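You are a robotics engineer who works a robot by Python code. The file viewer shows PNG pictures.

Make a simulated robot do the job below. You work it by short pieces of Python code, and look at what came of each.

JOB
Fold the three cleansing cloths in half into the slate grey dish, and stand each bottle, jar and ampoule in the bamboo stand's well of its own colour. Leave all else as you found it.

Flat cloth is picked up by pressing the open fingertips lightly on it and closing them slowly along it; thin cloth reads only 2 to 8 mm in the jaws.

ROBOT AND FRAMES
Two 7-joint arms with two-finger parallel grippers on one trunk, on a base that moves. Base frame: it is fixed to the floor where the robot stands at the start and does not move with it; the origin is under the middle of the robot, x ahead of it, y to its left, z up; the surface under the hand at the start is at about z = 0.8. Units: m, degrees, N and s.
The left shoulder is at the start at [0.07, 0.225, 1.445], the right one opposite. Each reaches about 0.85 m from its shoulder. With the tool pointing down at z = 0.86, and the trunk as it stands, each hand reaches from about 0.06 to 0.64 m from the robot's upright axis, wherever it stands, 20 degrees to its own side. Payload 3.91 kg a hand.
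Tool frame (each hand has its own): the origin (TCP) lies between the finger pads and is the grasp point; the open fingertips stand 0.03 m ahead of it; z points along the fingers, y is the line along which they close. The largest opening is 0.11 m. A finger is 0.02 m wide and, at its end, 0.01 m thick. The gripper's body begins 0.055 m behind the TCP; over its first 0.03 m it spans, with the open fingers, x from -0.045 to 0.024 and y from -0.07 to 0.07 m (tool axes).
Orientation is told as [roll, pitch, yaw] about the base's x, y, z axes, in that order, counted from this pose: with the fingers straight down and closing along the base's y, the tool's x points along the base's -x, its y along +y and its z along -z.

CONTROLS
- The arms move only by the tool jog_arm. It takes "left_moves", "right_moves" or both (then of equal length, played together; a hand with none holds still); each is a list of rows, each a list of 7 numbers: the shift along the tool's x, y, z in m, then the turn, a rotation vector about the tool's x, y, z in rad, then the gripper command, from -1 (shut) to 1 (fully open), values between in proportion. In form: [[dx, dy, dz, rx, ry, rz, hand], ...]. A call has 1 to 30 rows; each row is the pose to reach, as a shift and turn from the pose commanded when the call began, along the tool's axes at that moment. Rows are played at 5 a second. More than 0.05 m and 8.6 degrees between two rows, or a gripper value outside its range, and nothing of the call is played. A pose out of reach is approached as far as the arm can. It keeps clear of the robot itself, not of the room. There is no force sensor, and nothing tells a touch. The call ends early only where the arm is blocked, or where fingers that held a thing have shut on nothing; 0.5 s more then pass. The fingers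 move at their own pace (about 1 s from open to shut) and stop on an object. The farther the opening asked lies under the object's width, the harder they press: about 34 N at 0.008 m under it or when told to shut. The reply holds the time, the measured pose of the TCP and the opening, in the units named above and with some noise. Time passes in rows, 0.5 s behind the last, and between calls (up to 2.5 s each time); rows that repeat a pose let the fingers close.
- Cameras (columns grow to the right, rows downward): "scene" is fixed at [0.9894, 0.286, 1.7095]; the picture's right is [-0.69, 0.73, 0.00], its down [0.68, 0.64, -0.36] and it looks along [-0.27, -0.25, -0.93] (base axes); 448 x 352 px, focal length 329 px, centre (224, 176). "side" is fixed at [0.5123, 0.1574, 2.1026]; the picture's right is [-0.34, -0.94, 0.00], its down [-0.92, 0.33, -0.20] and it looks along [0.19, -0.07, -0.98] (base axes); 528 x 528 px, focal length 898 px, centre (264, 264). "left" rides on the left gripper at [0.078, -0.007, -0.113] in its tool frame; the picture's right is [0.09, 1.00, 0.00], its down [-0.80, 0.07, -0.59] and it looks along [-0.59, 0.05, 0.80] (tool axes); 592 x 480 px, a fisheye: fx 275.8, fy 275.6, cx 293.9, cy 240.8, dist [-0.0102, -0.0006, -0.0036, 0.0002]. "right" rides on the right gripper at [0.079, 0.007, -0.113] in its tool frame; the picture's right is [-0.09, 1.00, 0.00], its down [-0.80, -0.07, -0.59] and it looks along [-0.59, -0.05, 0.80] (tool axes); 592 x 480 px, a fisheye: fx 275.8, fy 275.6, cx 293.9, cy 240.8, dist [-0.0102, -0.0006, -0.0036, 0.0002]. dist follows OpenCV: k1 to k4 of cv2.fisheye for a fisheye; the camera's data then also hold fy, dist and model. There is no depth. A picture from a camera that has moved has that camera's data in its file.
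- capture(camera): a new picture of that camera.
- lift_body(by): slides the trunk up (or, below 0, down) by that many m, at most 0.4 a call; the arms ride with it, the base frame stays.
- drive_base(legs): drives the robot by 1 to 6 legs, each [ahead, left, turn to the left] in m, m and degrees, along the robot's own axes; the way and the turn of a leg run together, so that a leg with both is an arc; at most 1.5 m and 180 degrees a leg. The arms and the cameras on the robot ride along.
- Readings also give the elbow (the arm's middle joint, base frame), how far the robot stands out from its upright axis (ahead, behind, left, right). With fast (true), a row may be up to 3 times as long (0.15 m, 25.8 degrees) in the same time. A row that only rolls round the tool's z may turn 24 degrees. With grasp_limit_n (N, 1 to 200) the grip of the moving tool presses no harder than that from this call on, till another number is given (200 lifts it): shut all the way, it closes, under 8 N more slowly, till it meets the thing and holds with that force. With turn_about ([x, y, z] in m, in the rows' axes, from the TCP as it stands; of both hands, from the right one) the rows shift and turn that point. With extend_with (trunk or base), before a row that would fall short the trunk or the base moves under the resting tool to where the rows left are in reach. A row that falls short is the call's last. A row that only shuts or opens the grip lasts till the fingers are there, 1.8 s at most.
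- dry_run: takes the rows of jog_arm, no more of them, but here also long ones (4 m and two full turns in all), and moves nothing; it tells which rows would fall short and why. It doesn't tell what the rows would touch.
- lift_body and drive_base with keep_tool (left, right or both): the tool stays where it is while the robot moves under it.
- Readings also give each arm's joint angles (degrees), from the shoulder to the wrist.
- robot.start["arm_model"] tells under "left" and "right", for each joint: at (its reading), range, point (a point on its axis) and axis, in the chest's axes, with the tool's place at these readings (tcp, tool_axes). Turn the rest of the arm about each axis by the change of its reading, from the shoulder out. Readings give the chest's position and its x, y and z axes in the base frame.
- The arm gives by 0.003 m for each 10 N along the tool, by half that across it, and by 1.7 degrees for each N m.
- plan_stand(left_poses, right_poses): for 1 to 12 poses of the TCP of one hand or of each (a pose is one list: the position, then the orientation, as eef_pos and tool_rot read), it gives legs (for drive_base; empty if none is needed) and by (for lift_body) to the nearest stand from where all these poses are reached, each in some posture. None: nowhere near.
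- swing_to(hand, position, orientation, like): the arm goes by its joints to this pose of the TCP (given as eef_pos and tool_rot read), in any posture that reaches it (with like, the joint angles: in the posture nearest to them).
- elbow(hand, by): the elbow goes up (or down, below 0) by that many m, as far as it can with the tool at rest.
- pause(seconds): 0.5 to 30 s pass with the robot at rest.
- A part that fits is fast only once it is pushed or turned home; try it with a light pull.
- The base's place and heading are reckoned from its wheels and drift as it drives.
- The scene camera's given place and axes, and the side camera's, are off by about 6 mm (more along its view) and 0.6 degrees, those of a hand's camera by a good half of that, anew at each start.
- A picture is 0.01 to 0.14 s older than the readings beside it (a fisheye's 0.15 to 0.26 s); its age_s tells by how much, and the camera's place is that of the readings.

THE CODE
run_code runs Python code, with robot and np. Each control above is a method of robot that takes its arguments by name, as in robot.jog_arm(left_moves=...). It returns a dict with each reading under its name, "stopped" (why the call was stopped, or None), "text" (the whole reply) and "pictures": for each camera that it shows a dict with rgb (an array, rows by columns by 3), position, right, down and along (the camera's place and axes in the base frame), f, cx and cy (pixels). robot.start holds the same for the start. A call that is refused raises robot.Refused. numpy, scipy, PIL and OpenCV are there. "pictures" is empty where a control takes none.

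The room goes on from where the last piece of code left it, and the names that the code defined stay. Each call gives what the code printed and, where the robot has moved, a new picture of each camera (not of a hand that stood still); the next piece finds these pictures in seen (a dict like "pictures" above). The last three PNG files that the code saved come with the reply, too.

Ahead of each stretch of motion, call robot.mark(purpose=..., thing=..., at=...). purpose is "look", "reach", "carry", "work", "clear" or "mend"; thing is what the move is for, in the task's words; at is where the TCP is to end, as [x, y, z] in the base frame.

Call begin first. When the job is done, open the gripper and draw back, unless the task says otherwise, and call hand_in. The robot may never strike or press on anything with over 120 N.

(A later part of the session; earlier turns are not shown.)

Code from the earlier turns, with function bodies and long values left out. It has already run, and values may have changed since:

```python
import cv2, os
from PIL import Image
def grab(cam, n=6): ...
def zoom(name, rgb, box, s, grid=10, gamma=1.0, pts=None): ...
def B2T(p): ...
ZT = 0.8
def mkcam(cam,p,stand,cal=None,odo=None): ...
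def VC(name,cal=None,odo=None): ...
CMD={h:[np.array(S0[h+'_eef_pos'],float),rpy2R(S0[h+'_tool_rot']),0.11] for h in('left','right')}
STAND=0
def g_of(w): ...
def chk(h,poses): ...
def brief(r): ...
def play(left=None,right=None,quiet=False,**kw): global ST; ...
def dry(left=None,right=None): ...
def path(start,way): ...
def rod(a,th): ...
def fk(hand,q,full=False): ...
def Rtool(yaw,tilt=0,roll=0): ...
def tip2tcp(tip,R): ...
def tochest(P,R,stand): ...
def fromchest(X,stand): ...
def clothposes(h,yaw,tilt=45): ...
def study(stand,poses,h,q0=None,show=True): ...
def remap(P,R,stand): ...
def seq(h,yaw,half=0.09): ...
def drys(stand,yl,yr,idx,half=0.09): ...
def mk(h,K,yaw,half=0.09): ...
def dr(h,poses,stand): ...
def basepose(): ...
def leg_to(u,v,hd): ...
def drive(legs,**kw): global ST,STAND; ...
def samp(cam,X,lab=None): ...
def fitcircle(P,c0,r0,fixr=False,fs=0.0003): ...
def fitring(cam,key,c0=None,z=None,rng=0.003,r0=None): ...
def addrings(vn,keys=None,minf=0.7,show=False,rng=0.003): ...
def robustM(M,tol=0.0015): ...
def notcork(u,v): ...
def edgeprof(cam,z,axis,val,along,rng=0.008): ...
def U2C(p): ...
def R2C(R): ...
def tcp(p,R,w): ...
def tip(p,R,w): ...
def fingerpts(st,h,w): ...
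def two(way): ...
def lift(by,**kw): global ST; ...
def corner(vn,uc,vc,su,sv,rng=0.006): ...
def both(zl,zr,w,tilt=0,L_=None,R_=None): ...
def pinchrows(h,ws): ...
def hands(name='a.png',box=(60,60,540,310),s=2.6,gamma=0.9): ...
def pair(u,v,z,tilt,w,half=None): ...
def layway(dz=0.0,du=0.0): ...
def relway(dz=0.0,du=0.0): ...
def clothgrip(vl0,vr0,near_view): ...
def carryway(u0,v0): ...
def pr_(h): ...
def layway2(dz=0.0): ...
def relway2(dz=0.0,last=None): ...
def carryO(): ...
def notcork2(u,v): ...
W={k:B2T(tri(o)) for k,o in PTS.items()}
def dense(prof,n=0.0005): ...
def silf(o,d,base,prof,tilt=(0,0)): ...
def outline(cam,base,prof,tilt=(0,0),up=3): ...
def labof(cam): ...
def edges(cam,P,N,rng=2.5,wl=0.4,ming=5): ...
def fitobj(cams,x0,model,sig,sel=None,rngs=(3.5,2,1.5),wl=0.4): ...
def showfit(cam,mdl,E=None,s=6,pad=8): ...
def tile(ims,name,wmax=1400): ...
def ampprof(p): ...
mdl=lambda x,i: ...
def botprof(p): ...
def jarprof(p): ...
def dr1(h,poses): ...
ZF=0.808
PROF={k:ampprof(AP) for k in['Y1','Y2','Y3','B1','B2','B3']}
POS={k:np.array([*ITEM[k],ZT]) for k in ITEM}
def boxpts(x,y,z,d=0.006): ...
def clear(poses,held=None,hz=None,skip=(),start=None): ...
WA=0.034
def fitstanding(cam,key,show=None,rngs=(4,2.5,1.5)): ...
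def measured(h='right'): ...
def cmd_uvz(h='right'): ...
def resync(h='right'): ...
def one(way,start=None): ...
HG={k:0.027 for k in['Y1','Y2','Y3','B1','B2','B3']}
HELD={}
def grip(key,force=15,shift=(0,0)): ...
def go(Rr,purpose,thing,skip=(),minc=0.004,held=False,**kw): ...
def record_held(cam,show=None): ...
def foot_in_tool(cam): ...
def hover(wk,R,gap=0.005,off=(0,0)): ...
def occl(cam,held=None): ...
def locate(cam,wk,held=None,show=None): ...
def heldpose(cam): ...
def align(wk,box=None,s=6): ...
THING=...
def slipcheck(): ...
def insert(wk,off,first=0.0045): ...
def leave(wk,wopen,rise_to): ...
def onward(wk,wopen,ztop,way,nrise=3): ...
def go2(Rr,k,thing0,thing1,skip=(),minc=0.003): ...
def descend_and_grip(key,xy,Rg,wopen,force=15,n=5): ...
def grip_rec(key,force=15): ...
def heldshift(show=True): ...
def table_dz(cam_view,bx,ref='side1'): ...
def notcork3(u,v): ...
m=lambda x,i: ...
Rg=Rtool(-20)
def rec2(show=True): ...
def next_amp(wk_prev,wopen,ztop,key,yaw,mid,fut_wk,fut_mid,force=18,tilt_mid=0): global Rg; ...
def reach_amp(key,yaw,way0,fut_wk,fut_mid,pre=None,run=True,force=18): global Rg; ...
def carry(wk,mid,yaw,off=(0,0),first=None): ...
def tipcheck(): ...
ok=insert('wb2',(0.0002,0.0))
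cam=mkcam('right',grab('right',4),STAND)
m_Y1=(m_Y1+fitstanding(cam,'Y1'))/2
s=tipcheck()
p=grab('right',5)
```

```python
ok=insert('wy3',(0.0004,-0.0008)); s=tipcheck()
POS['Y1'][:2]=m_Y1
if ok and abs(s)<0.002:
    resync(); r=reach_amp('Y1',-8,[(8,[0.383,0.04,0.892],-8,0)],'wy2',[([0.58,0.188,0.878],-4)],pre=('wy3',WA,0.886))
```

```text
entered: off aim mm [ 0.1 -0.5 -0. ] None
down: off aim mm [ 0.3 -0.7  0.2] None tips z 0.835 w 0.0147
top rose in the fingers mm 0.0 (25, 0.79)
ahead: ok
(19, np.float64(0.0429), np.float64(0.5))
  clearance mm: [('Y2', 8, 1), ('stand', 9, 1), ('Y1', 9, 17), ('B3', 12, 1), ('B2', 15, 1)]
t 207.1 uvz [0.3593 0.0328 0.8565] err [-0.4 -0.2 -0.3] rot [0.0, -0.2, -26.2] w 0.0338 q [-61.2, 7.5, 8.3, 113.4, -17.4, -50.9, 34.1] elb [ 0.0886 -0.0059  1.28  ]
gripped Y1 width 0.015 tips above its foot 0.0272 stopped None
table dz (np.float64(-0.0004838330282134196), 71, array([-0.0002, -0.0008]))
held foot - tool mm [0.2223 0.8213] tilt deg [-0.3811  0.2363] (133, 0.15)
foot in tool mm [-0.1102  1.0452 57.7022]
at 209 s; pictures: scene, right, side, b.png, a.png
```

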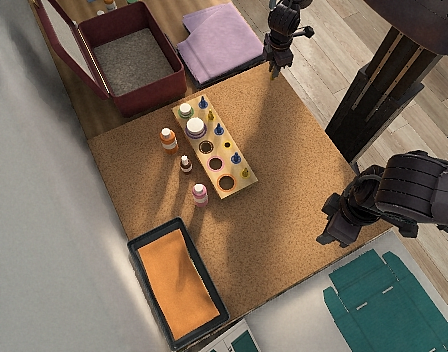

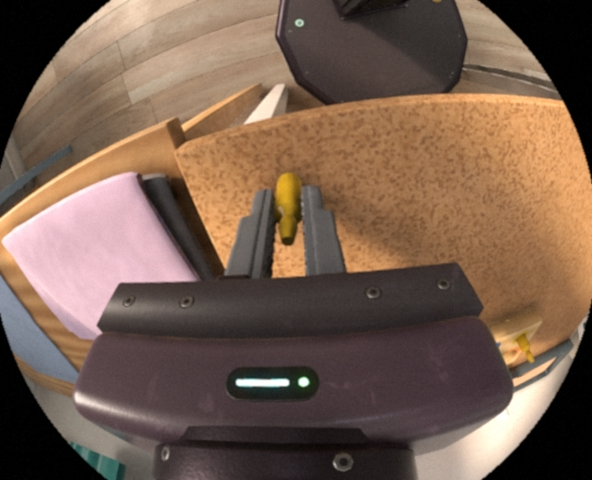

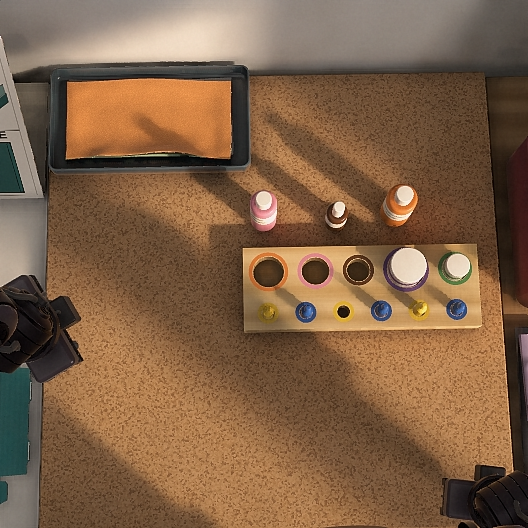

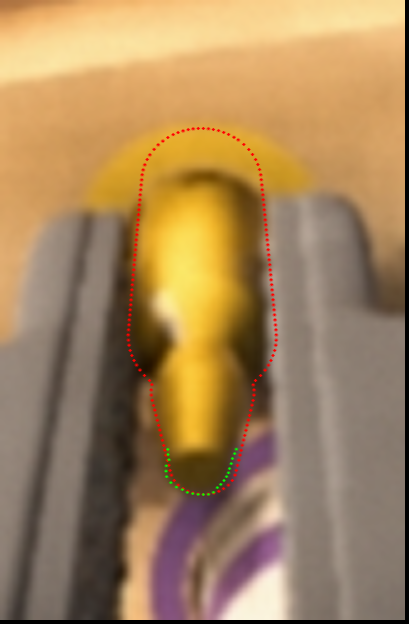

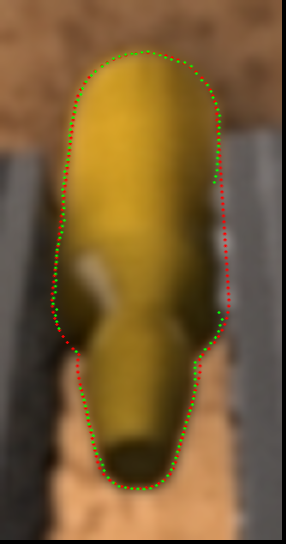

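```python
r=carry('wy2',[(8,[0.588,0.192,0.877],-4)],-3,(0.0010,-0.0005))
```

```text
(16, np.float64(0.0475), np.float64(0.5))
  clearance mm: [('stand', 5, 16), ('B2', 26, 16), ('B1', 28, 16), ('towels', 50, 1), ('P', 61, 16)]
t 212.5 uvz [0.6201 0.1976 0.8929] err [-0.7  1.2  0.2] rot [0.1, -0.2, -21.4] w 0.015 q [-11.6, 3.5, -9.9, 95.9, -12.2, -83.3, 35.6] elb [0.2894 0.059  1.143 ]
held thing shifted mm [-0.7  0.2 -0.9] (105, 0.27) foot z 0.8344
stand shift mm [ 1.44 -0.13 -1.87] turn 0.11 own ring [ 1.54 -0.15] {'wO': (90, 0.1), 'wPk': (39, 0.12), 'wBr': (19, 0.26), 'wP': (28, 0.09), 'wy1': (66, 0.08), 'wy2': (47, 0.07), 'wy3': (66, 0.08), 'wb1': (66, 0.14), 'wb2': (65, 0.07)}
foot [0.6204 0.1988 0.8353] tilt deg [-0.6  -0.09] refit mm [-1.03  0.14] (45, 0.15) gap mm 6.7 => move mm [ 0.98 -1.  ] or [ 2.01 -1.14]
at 213 s; pictures: scene, right, side, a.png
```

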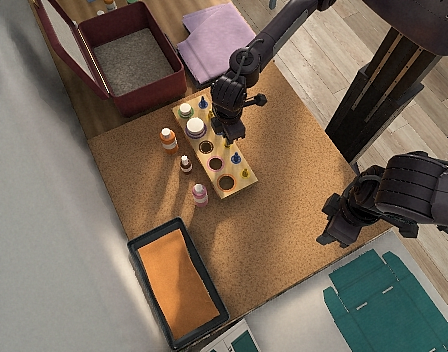

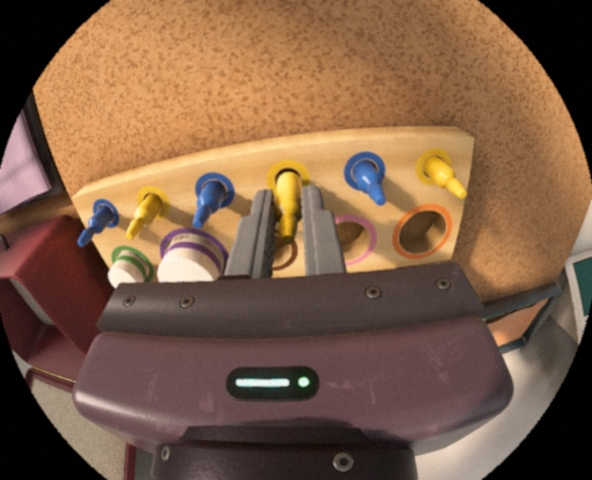

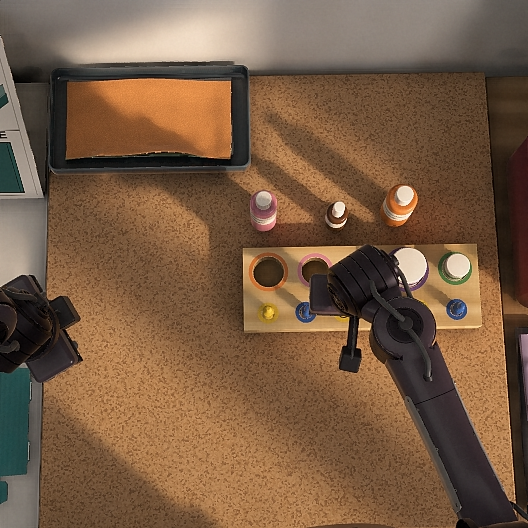

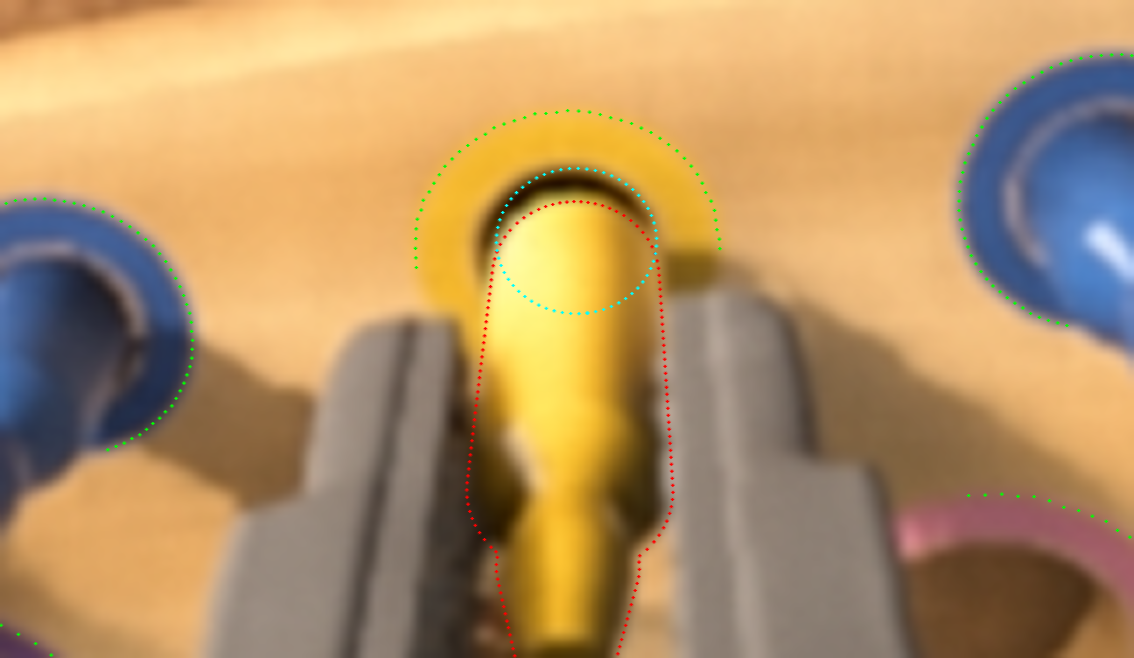

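```python
HELD['gap']=0.0062
ok=insert('wy2',(0.0013,-0.00105)); s=tipcheck()
def botprof2(p): r,f,hs,dh,rc,H=p; return [(0,r-f),(f,r),(hs,r),(hs+dh*0.6,r-0.0025),(hs+dh,rc),(H,rc)]
ims=[]
for key,p0,vs_ in[('Pk',[.0194,.0018,.087,.006,.0111,.1145],['right4','right5','right7']),('O',[.0218,.0018,.077,.006,.0123,.104],['right3','right7']),('Br',[.015,.0018,.055,.005,.0083,.089],['right3','right7'])]:
    cams=[VC(v) for v in vs_]; m=lambda x,i:((x[6+2*i],x[7+2*i],ZT),botprof2(x[:6]),(0,0))
    x0=np.r_[p0,np.concatenate([globals()['m_'+key] if v=='right7' else POS[key][:2] for v in vs_])]
    x,D,q=fitobj(cams,x0,m,[.0005,.0003,.004,.002,.001,.002]+[.002]*(2*len(vs_)),rngs=(3.5,2,1.5)); print(key,(x*1000).round(1),q); PROF[key]=botprof2(x[:6])
    ims+=[showfit(c,m(x,i),D[i][3],s=3.5) for i,c in enumerate(cams)]
tile(ims,'a.png')
```

```text
entered: off aim mm [ 0.1 -0.6 -0. ] None
down: off aim mm [ 0.4 -0.2  1.2] None tips z 0.8364 w 0.015
top rose in the fingers mm -0.8 (20, 0.19)
Pk [ 19.3   1.8  90.    8.7  11.1 113.8 766.5 309.5 766.  310.3 766.9 308.4] (780, 0.19)
O [ 21.8   1.8  77.1   5.8  12.2 103.5 772.2 114.1 773.  111.5] (334, 0.2)
Br [ 15.3   1.8  54.4   5.    8.2  87.2 759.5 204.4 761.  202.2] (215, 0.17)
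at 215 s; pictures: scene, right, side, b.png, a.png
```

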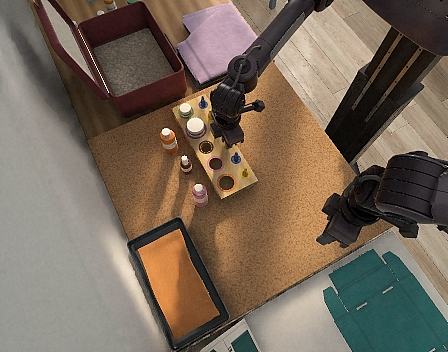

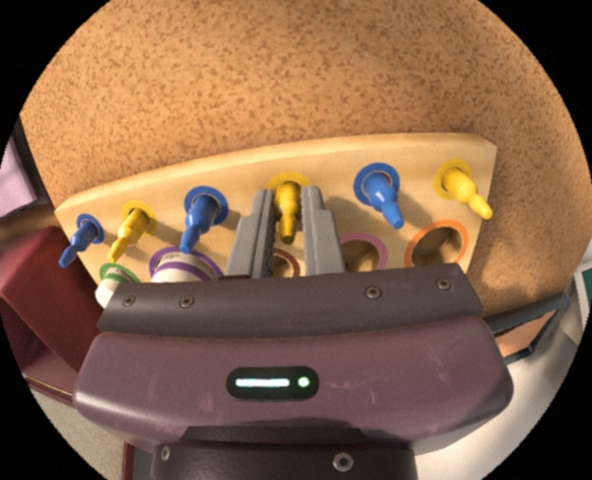

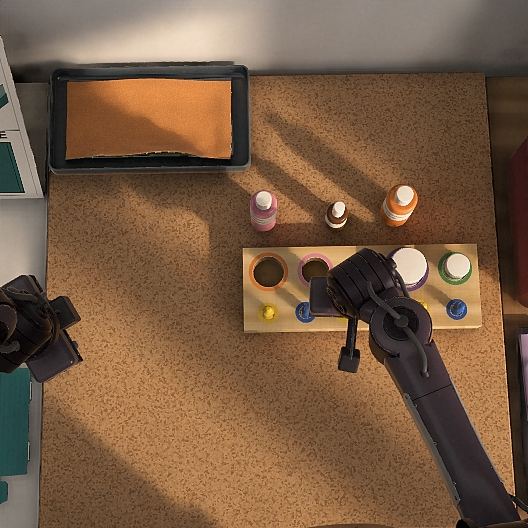

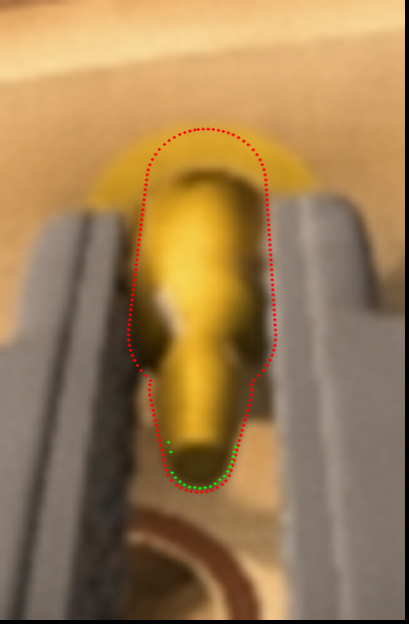

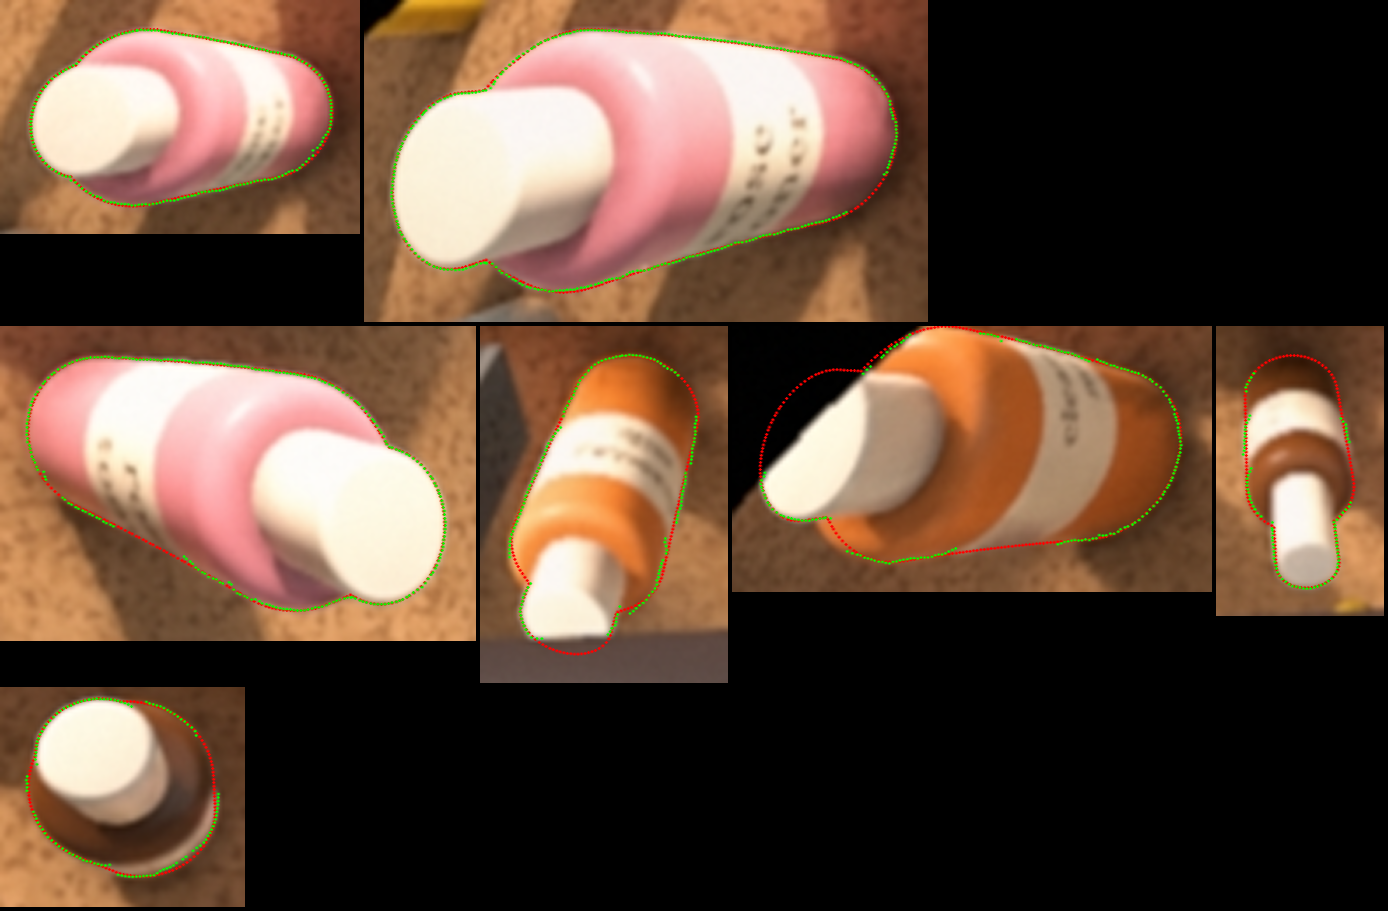

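```python
HG.update(Br=0.036,Pk=0.062,O=0.055); POS['Br'][:2]=(0.760,0.2038); POS['Pk'][:2]=(0.7665,0.3096); POS['O'][:2]=(0.7726,0.1135)
def reach_bot(key,yaw,wopen,way0,zabove,pre,fut,nrise=3):
    global Rg
    it=POS[key]; Rg=Rtool(yaw)
    way=[(n,*tip(p_,Rtool(y_),wopen)) for n,p_,y_ in way0]+[(3,*tip([it[0],it[1],zabove],Rg,wopen)),(5,*tip([it[0],it[1],ZT+HG[key]],Rg,wopen))]
    Rr=onward(*pre,way,nrise); t=dr1('right',Rr+[tip(p_,Rtool(y_),.03) for p_,y_ in fut]); print('ahead:',t)
    if t!='ok': return None
    r=go2(Rr,nrise+1,THING[HELD['key']],THING[key])
    if r and not r['stopped']:
        r=grip(key,200); rec2()
    return r
P_,R_,_=CMD['right']; resync(); CMD['right'][0]=CMD['right'][0]-[0,0,0.001]
r=reach_bot('Br',0,0.048,[(4,[0.735,0.203,0.905],0)],0.892,('wy2',WA,0.886),[([0.76,0.204,0.88],0),([0.68,0.175,0.885],0),([0.68,0.175,0.843],0),([0.68,0.175,0.91],0)])
```

```text
ahead: ok
(16, np.float64(0.0385), np.float64(0.76))
  clearance mm: [('Y1', 8, 1), ('stand', 8, 1), ('Br', 9, 14), ('B2', 12, 1), ('B1', 15, 1)]
t 220.0 uvz [0.7603 0.2034 0.865 ] err [ 0.3 -0.4 -0.8] rot [-0.1, 0.4, -18.3] w 0.0478 q [16.3, 0.7, -6.6, 60.9, -11.4, -77.0, 27.1] elb [0.4296 0.0971 1.158 ]
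gripped Br width 0.0292 tips above its foot 0.0354 stopped None
table dz (np.float64(8.844597799481953e-05), 87, array([-0.0008,  0.0002]))
held foot - tool mm [1.1429 0.5975] tilt deg [0.1984 0.5397] (161, 0.39)
foot in tool mm [-1.601   0.4796 65.3246]
at 221 s; pictures: scene, right, side, a.png
```

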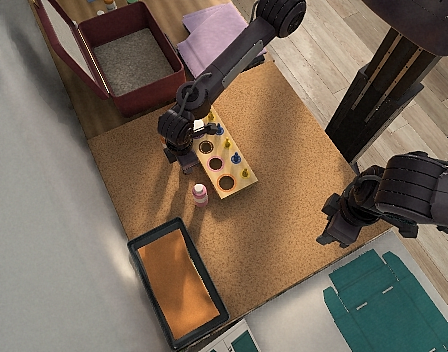

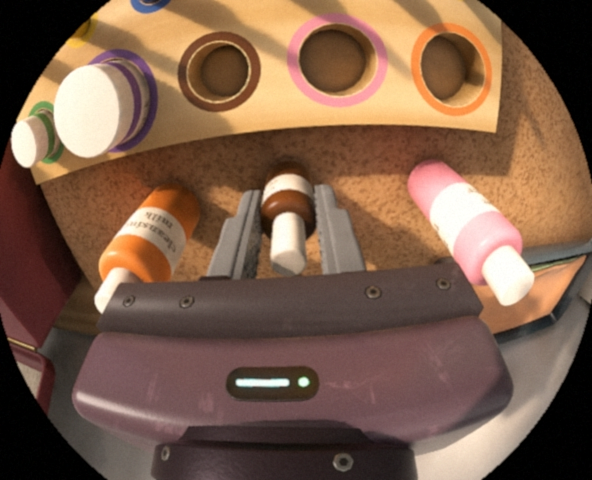

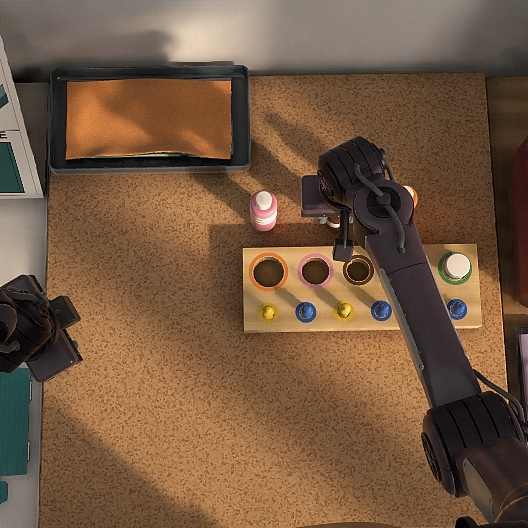

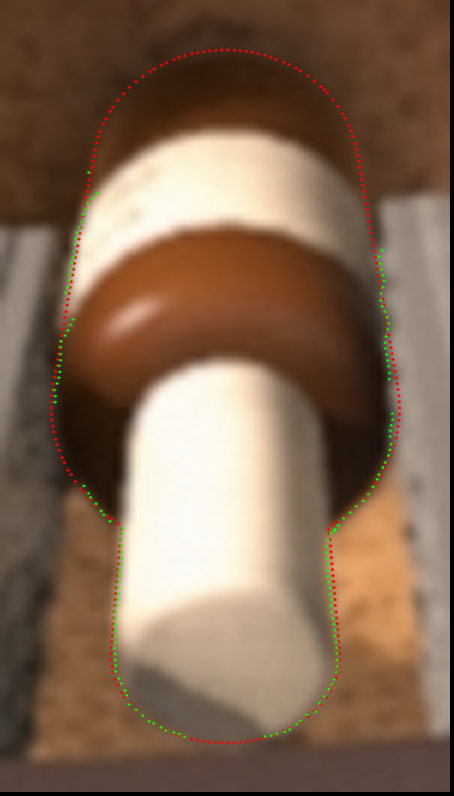

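```python
p=grab('right',16); cam=mkcam('right',p,STAND); b,tl=heldpose(cam); print(b)
im=p['rgb'].astype(np.float32); box=(250,145,330,200)
crop=im[box[1]:box[3],box[0]:box[2]]; en=np.clip((crop-[30,15,5])/[70,55,45],0,1)*255
big=cv2.resize(en.astype(np.uint8),None,fx=14,fy=14,interpolation=cv2.INTER_CUBIC)
for q in outline(cam,b,PROF['Br'],tl)[0][::3]: cv2.circle(big,(int((q[0]-box[0])*14),int((q[1]-box[1])*14)),2,(0,255,255),-1)
Image.fromarray(big).save('a.png')
print(im[152:172,286:290].mean(1).round(1))
```

```text
[0.761  0.204  0.7999]
[[90.5 60.2 39.8]
 [87.  57.8 38.8]
 [79.  52.2 34. ]
 [69.8 45.2 28.5]
 [63.  40.  25.2]
 [62.  40.  25.8]
 [64.2 42.5 28.2]
 [64.8 43.2 28.5]
 [62.5 40.5 25.5]
 [56.  33.8 19. ]
 [51.8 29.  13.5]
 [51.5 28.5 12. ]
 [51.5 28.2 11.8]
 [52.5 29.  11.5]
 [53.5 29.5 11.8]
 [56.5 30.5 12. ]
 [62.8 33.  12.8]
 [72.2 38.  14.8]
 [82.8 43.5 18. ]
 [89.2 47.2 20.2]]
at 221 s; pictures: a.png
```

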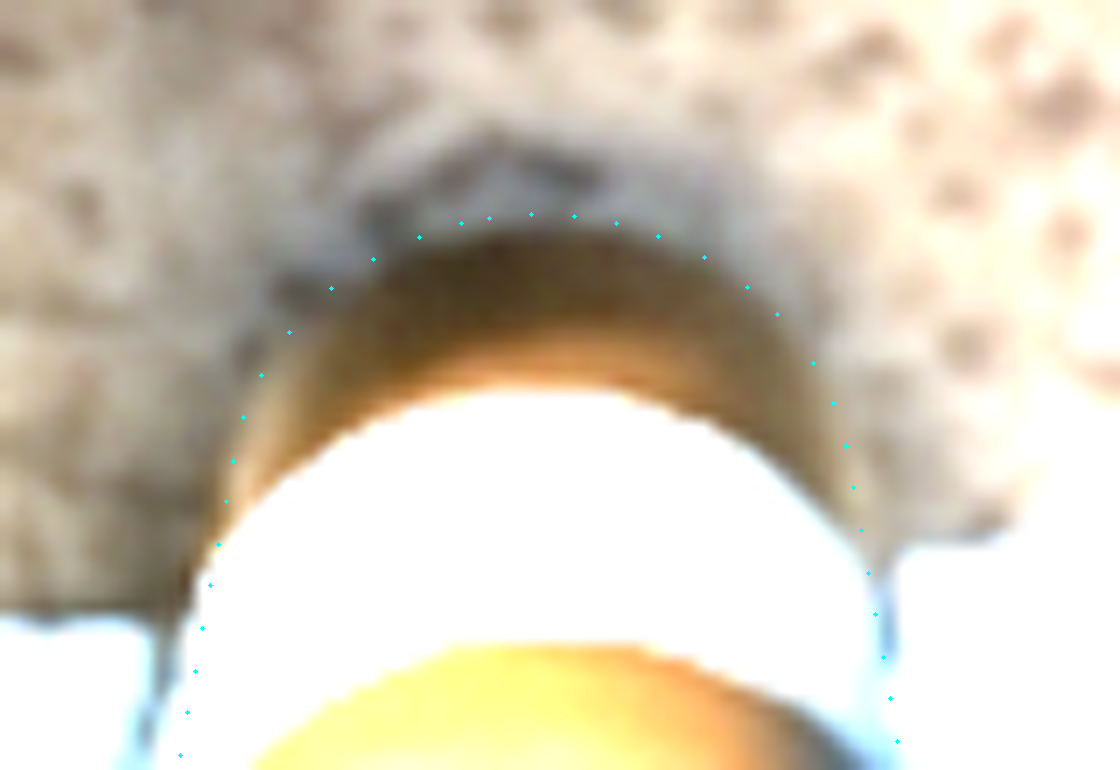

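```python
PROF['Br']=botprof2([.015,.0018,.0544,.005,.0082,.0875])
c=cmd_uvz()
r=carry('wBr',[(4,[0.70,0.181,0.886],0)],0,(0.0010,-0.0002),first=[(4,U2C([c[0]-0.002,c[1],c[2]+0.042]),CMD['right'][1],0.0)])
```

```text
(13, np.float64(0.0204), np.float64(0.0))
  clearance mm: [('stand', 5, 13), ('P', 20, 13), ('O', 21, 1), ('Pk', 26, 1), ('Y1', 41, 10)]
t 224.1 uvz [0.679  0.1736 0.9008] err [-0.7 -0.4 -0.1] rot [0.2, 0.4, -18.3] w 0.0292 q [-2.7, 0.9, -2.5, 88.4, -14.1, -85.7, 26.5] elb [0.3339 0.0773 1.14  ]
held thing shifted mm [-0.3  0.1 -0. ] (215, 0.39) foot z 0.8354
stand shift mm [ 0.57  0.59 -1.19] turn 0.09 own ring [0.31 0.56] {'wO': (90, 0.09), 'wPk': (87, 0.08), 'wBr': (50, 0.18), 'wP': (39, 0.08), 'wy2': (90, 0.07), 'wy3': (65, 0.07), 'wb1': (68, 0.14), 'wb2': (71, 0.07)}
foot [0.6802 0.1742 0.8355] tilt deg [0.2  0.52] refit mm [-0.47  0.17] (66, 0.31) gap mm 6.2 => move mm [0.57 1.01] or [1.04 0.84]
at 224 s; pictures: scene, right, side, a.png
```

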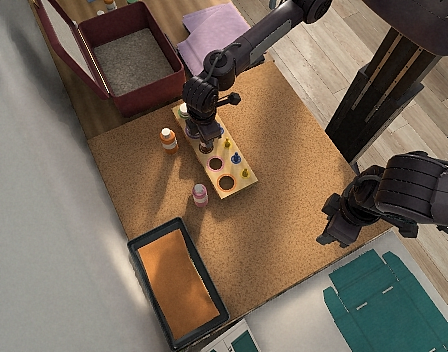

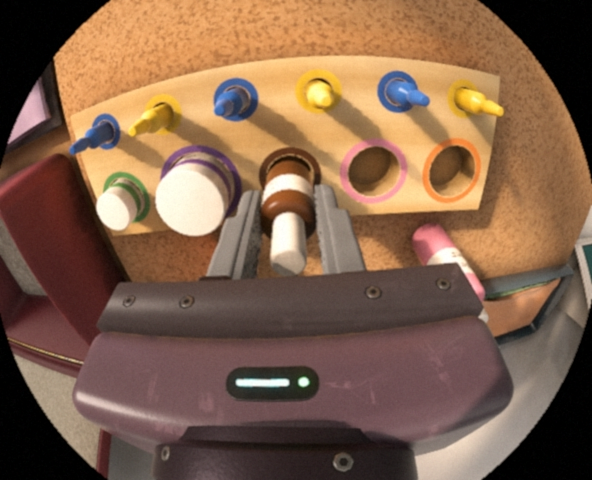

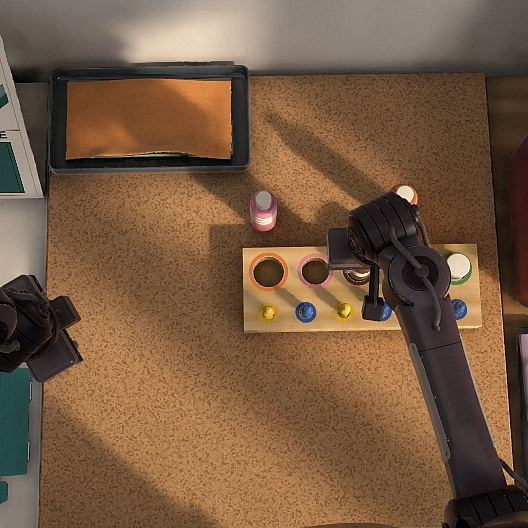

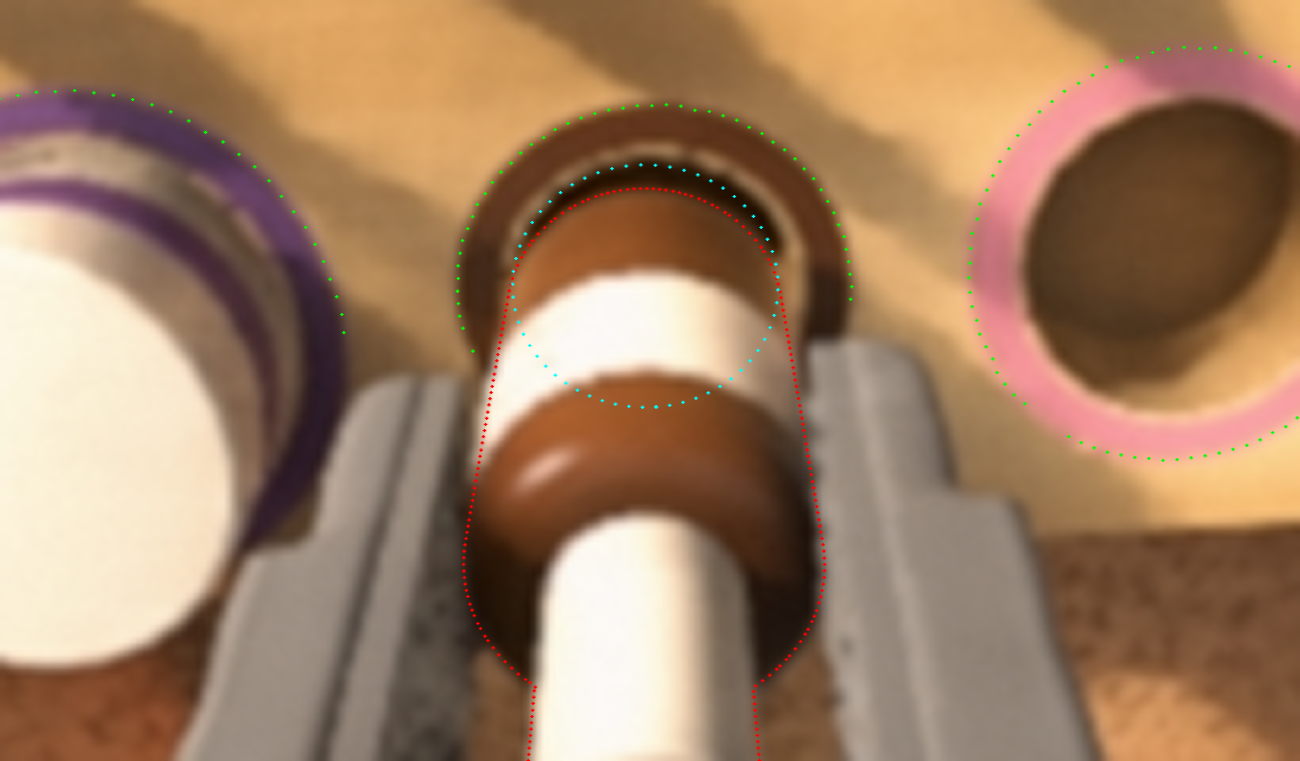

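```python
HELD['gap']=0.0055
ok=insert('wBr',(0.00055,0.00095)); s=tipcheck()
if ok and abs(s)<0.002:
    resync(); r=reach_bot('Pk',0,0.058,[(4,[0.745,0.285,0.933],0)],0.92,('wBr',0.042,0.908),[([0.766,0.31,0.905],0),([0.68,0.2365,0.912],0),([0.68,0.2365,0.869],0),([0.68,0.2365,0.935],0)],nrise=4)
```

```text
entered: off aim mm [ 0.7 -0.1 -0.2] None
down: off aim mm [ 0.9 -0.5 -0.5] None tips z 0.8433 w 0.0292
top rose in the fingers mm -0.5 (54, 0.2)
ahead: ok
(17, np.float64(0.0435), np.float64(0.11))
  clearance mm: [('Br', 5, 1), ('P', 10, 1), ('Pk', 10, 14), ('stand', 15, 1), ('B2', 42, 1)]
t 231.2 uvz [0.7663 0.3106 0.8919] err [-0.2  1.   0.1] rot [-0.1, -0.1, -18.4] w 0.0582 q [24.3, -5.3, -17.2, 53.6, -10.4, -77.9, 38.0] elb [0.4588 0.1387 1.177 ]
gripped Pk width 0.0368 tips above its foot 0.0622 stopped None
table dz (np.float64(0.00028517265350983597), 77, array([-0.0009,  0.0005]))
held foot - tool mm [1.0581 0.1212] tilt deg [-0.2871  0.6149] (242, 0.21)
foot in tool mm [-1.0583  0.6008 91.9346]
at 232 s; pictures: scene, right, side, b.png, a.png
```

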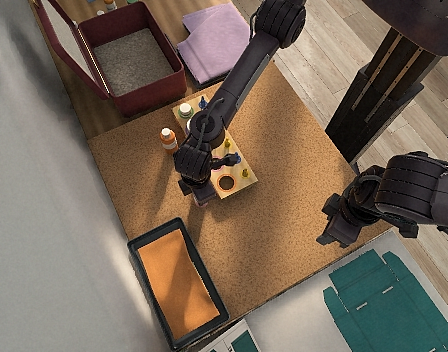

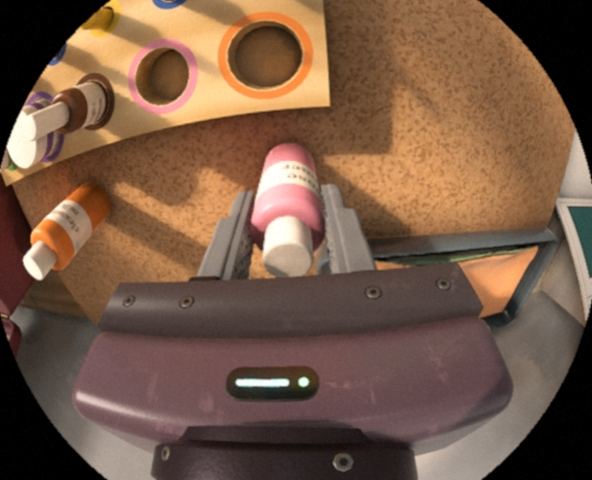

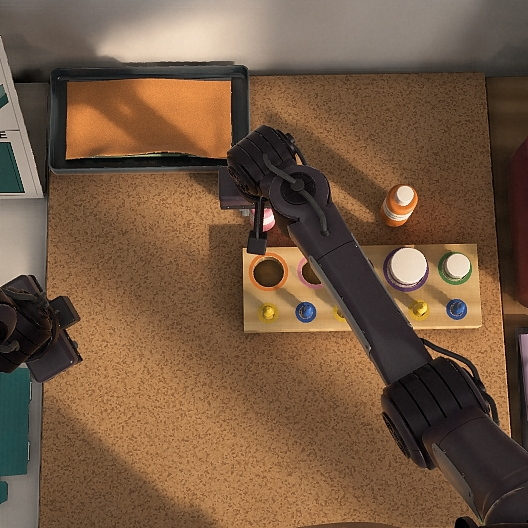

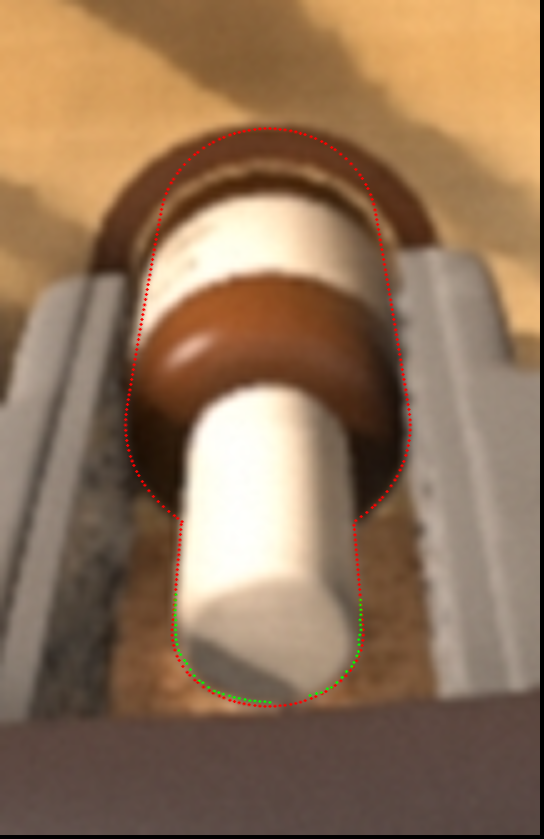

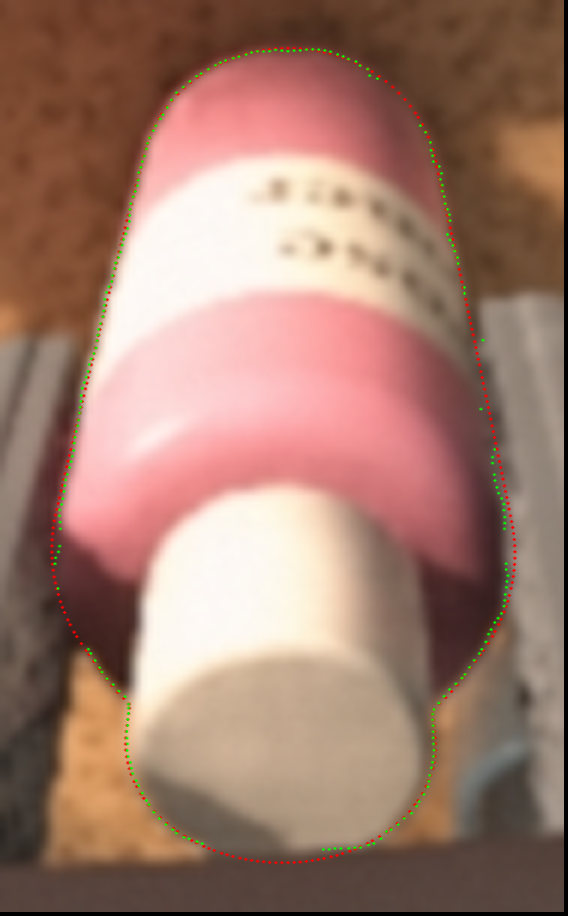

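```python
cam=mkcam('right',grab('right',4),STAND); m_O=fitstanding(cam,'O')
c=cmd_uvz()
r=carry('wPk',[(5,[0.698,0.25,0.912],3)],4,(0.0008,0.0),first=[(4,U2C([c[0]-0.002,c[1]-0.002,c[2]+0.042]),CMD['right'][1],0.0)])
```

```text
O [0.7744 0.1125] shift mm [ 1.7865 -0.9796] (181, 0.27)
(14, np.float64(0.0225), np.float64(0.6))
  clearance mm: [('stand', 5, 14), ('Br', 22, 14), ('B1', 35, 11), ('Y1', 44, 11), ('dish', 57, 1)]
t 235.7 uvz [0.679  0.2364 0.9275] err [-0.6  0.6 -0.2] rot [-0.2, -0.2, -14.9] w 0.0368 q [0.6, 0.3, -11.3, 89.2, -16.0, -89.3, 33.8] elb [0.3496 0.0869 1.141 ]
held thing shifted mm [ 0.1  0.  -0.3] (255, 0.29) foot z 0.8353
stand shift mm [ 1.58 -0.02 -1.33] turn 0.09 own ring [ 1.54 -0.07] {'wO': (86, 0.1), 'wPk': (56, 0.08), 'wBr': (56, 0.17), 'wP': (55, 0.1), 'wy1': (68, 0.08), 'wy2': (75, 0.08), 'wb1': (90, 0.16), 'wb2': (64, 0.09)}
foot [0.6806 0.2368 0.8356] tilt deg [-0.58  0.48] refit mm [-0.09  0.2 ] (92, 0.15) gap mm 6.4 => move mm [ 0.85 -0.27] or [ 0.93 -0.47]
at 236 s; pictures: scene, right, side, a.png
```

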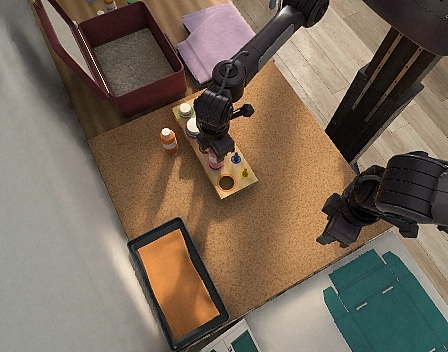

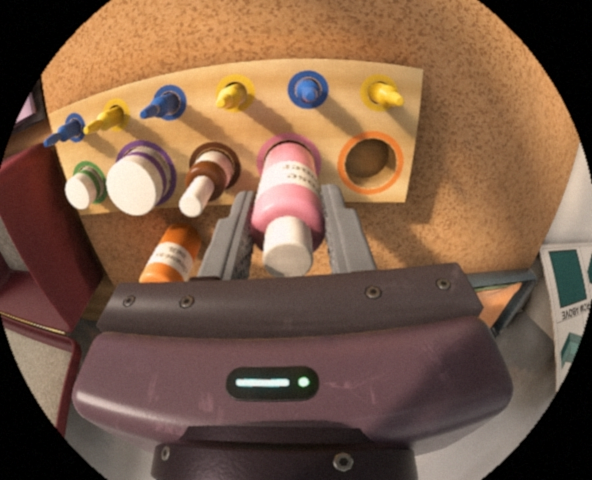

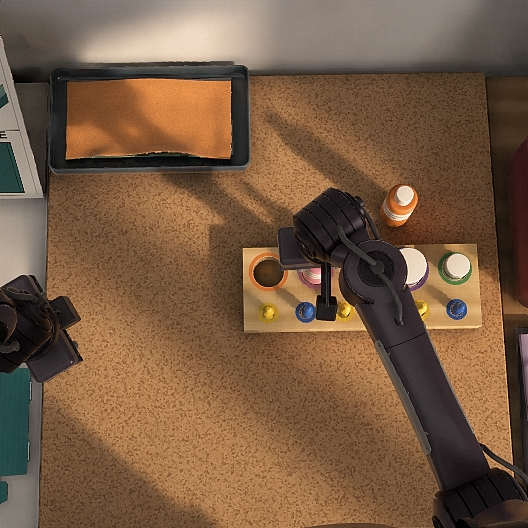

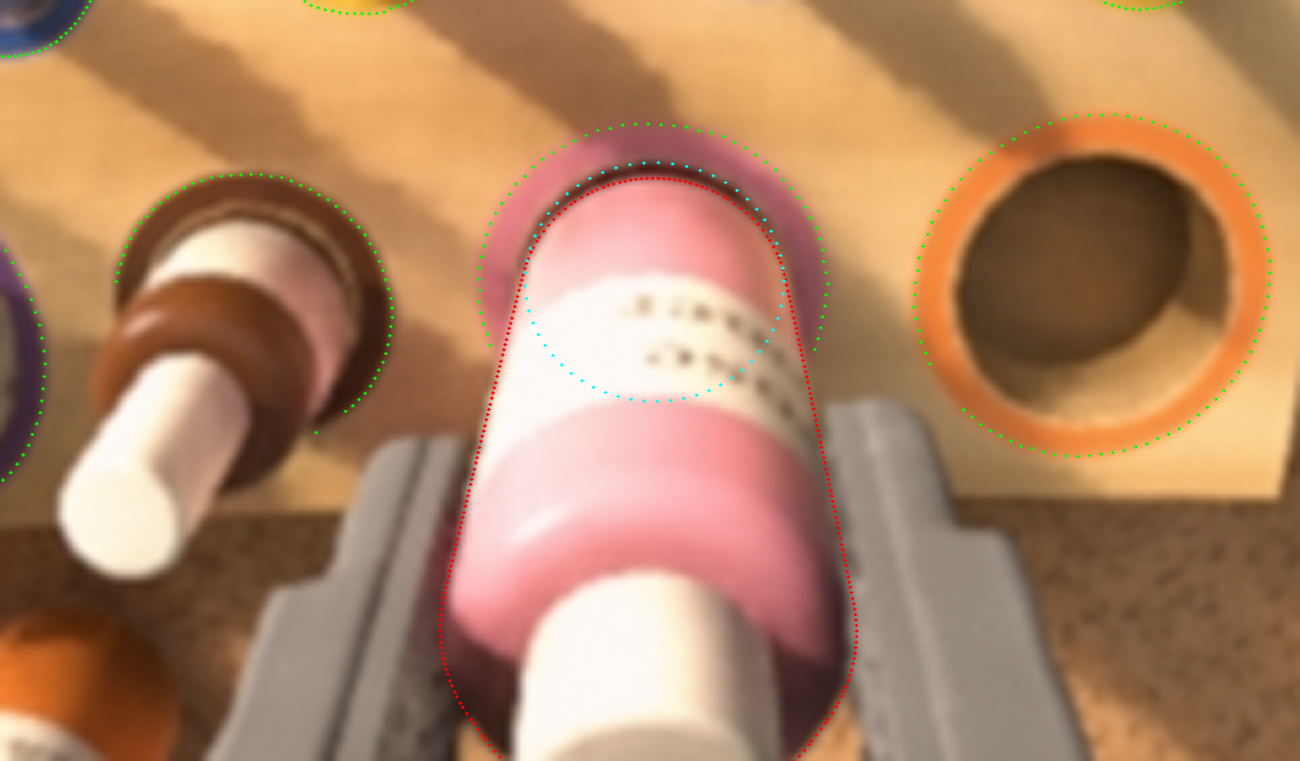

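```python
HELD['gap']=0.0056
ok=insert('wPk',(0.00065,-0.0003)); s=tipcheck()
keep=POS['Pk'].copy(); POS['Pk']=np.array([*W['wPk'][:2],ZF]); w=W['wO']
for yaw in(0,25,40,55,-35,-50):
    a=tip([w[0],w[1],0.93],Rtool(yaw),0.056); b=tip([w[0],w[1],ZF+HG['O']],Rtool(yaw),0.056); print(yaw,dr1('right',[tip([0.70,0.24,0.94],Rtool(4),.05),tip([0.77,0.2,0.90],Rtool(yaw/2),.05),a,b,a])); clear([b],start=a,skip=('O',))
POS['Pk']=keep
```

```text
entered: off aim mm [ 0.4  0.3 -0.1] None
down: off aim mm [0.3 0.2 0.2] None tips z 0.8706 w 0.0368
top rose in the fingers mm 0.0 (60, 0.16)
0 ok
  clearance mm: [('Pk', 3, 1), ('stand', 33, 1), ('B1', 47, 1), ('Y3', 52, 1), ('Br', 73, 1)]
25 ok
  clearance mm: [('Pk', 4, 1), ('stand', 33, 1), ('Y3', 39, 1), ('B1', 62, 1), ('Br', 71, 1)]
40 ok
  clearance mm: [('Pk', 14, 1), ('Y3', 30, 1), ('stand', 33, 1), ('B1', 70, 1), ('Br', 78, 1)]
55 ok
  clearance mm: [('Y3', 20, 1), ('Pk', 25, 1), ('stand', 33, 1), ('B1', 63, 1), ('Br', 88, 1)]
-35 ok
  clearance mm: [('Pk', 10, 1), ('B1', 31, 1), ('stand', 33, 1), ('Y3', 35, 1), ('Y1', 73, 1)]
-50 ok
  clearance mm: [('Pk', 22, 1), ('Y3', 25, 1), ('stand', 33, 1), ('B1', 33, 1), ('Y1', 73, 1)]
at 238 s; pictures: scene, right, side, b.png
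```

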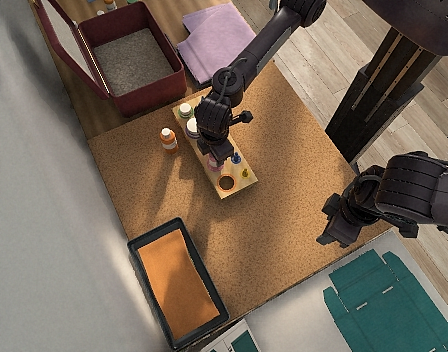

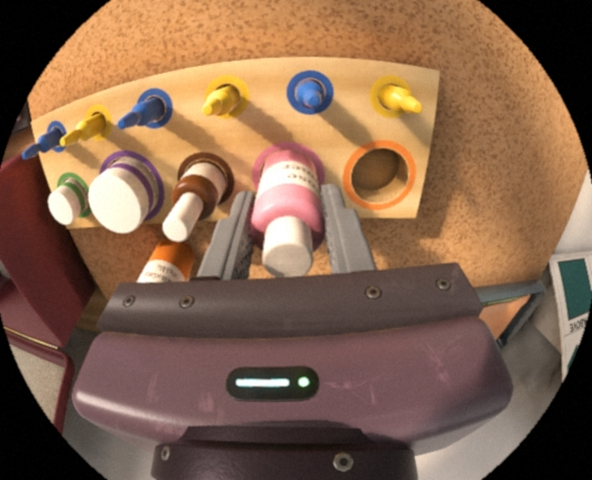

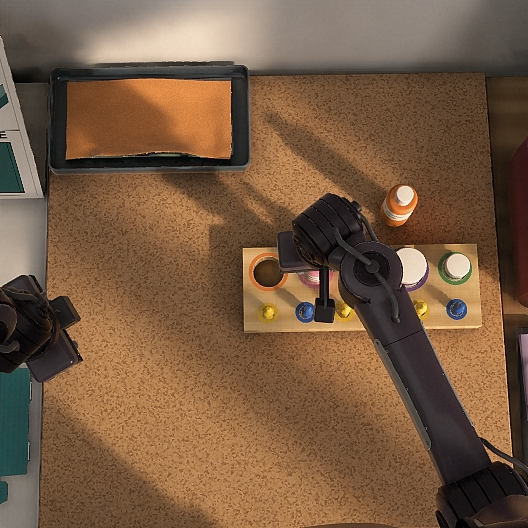

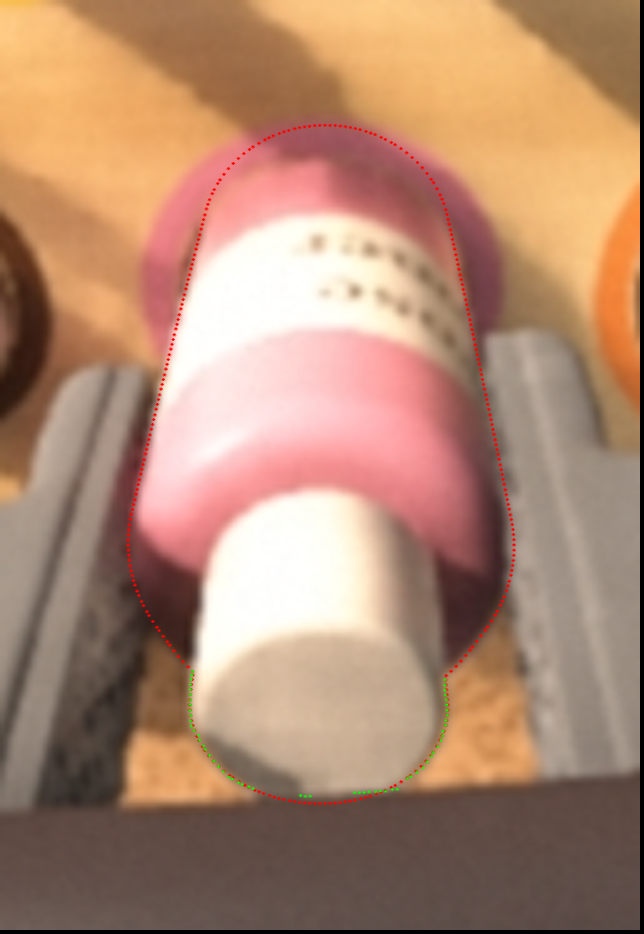

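```python
POS['O'][:2]=(0.7735,0.1132); resync()
r=reach_bot('O',18,0.063,[(5,[0.752,0.138,0.932],15)],0.912,('wPk',0.05,0.932),[([0.7735,0.113,0.898],18),([0.765,0.27,0.905],40),([0.68,0.304,0.903],48),([0.68,0.304,0.862],48),([0.68,0.304,0.93],48)],nrise=4)
```

```text
ahead: ok
(18, np.float64(0.0326), np.float64(2.28))
  clearance mm: [('Pk', 5, 1), ('O', 10, 15), ('Br', 10, 1), ('stand', 42, 17), ('B1', 47, 1)]
t 243.0 uvz [0.7736 0.1132 0.8842] err [ 0.1 -0.  -0.6] rot [0.0, 0.4, -0.3] w 0.0637 q [14.9, 5.6, 5.1, 64.9, -23.0, -79.7, 8.2] elb [0.4269 0.0677 1.157 ]
gripped O width 0.0419 tips above its foot 0.0549 stopped None
table dz (np.float64(0.00013207044942074102), 208, array([-0.0004,  0.0002]))
held foot - tool mm [ 0.2946 -0.0225] tilt deg [-0.364   0.4199] (257, 0.17)
foot in tool mm [-0.4209  0.0346 84.7891]
at 244 s; pictures: scene, right, side, a.png
```

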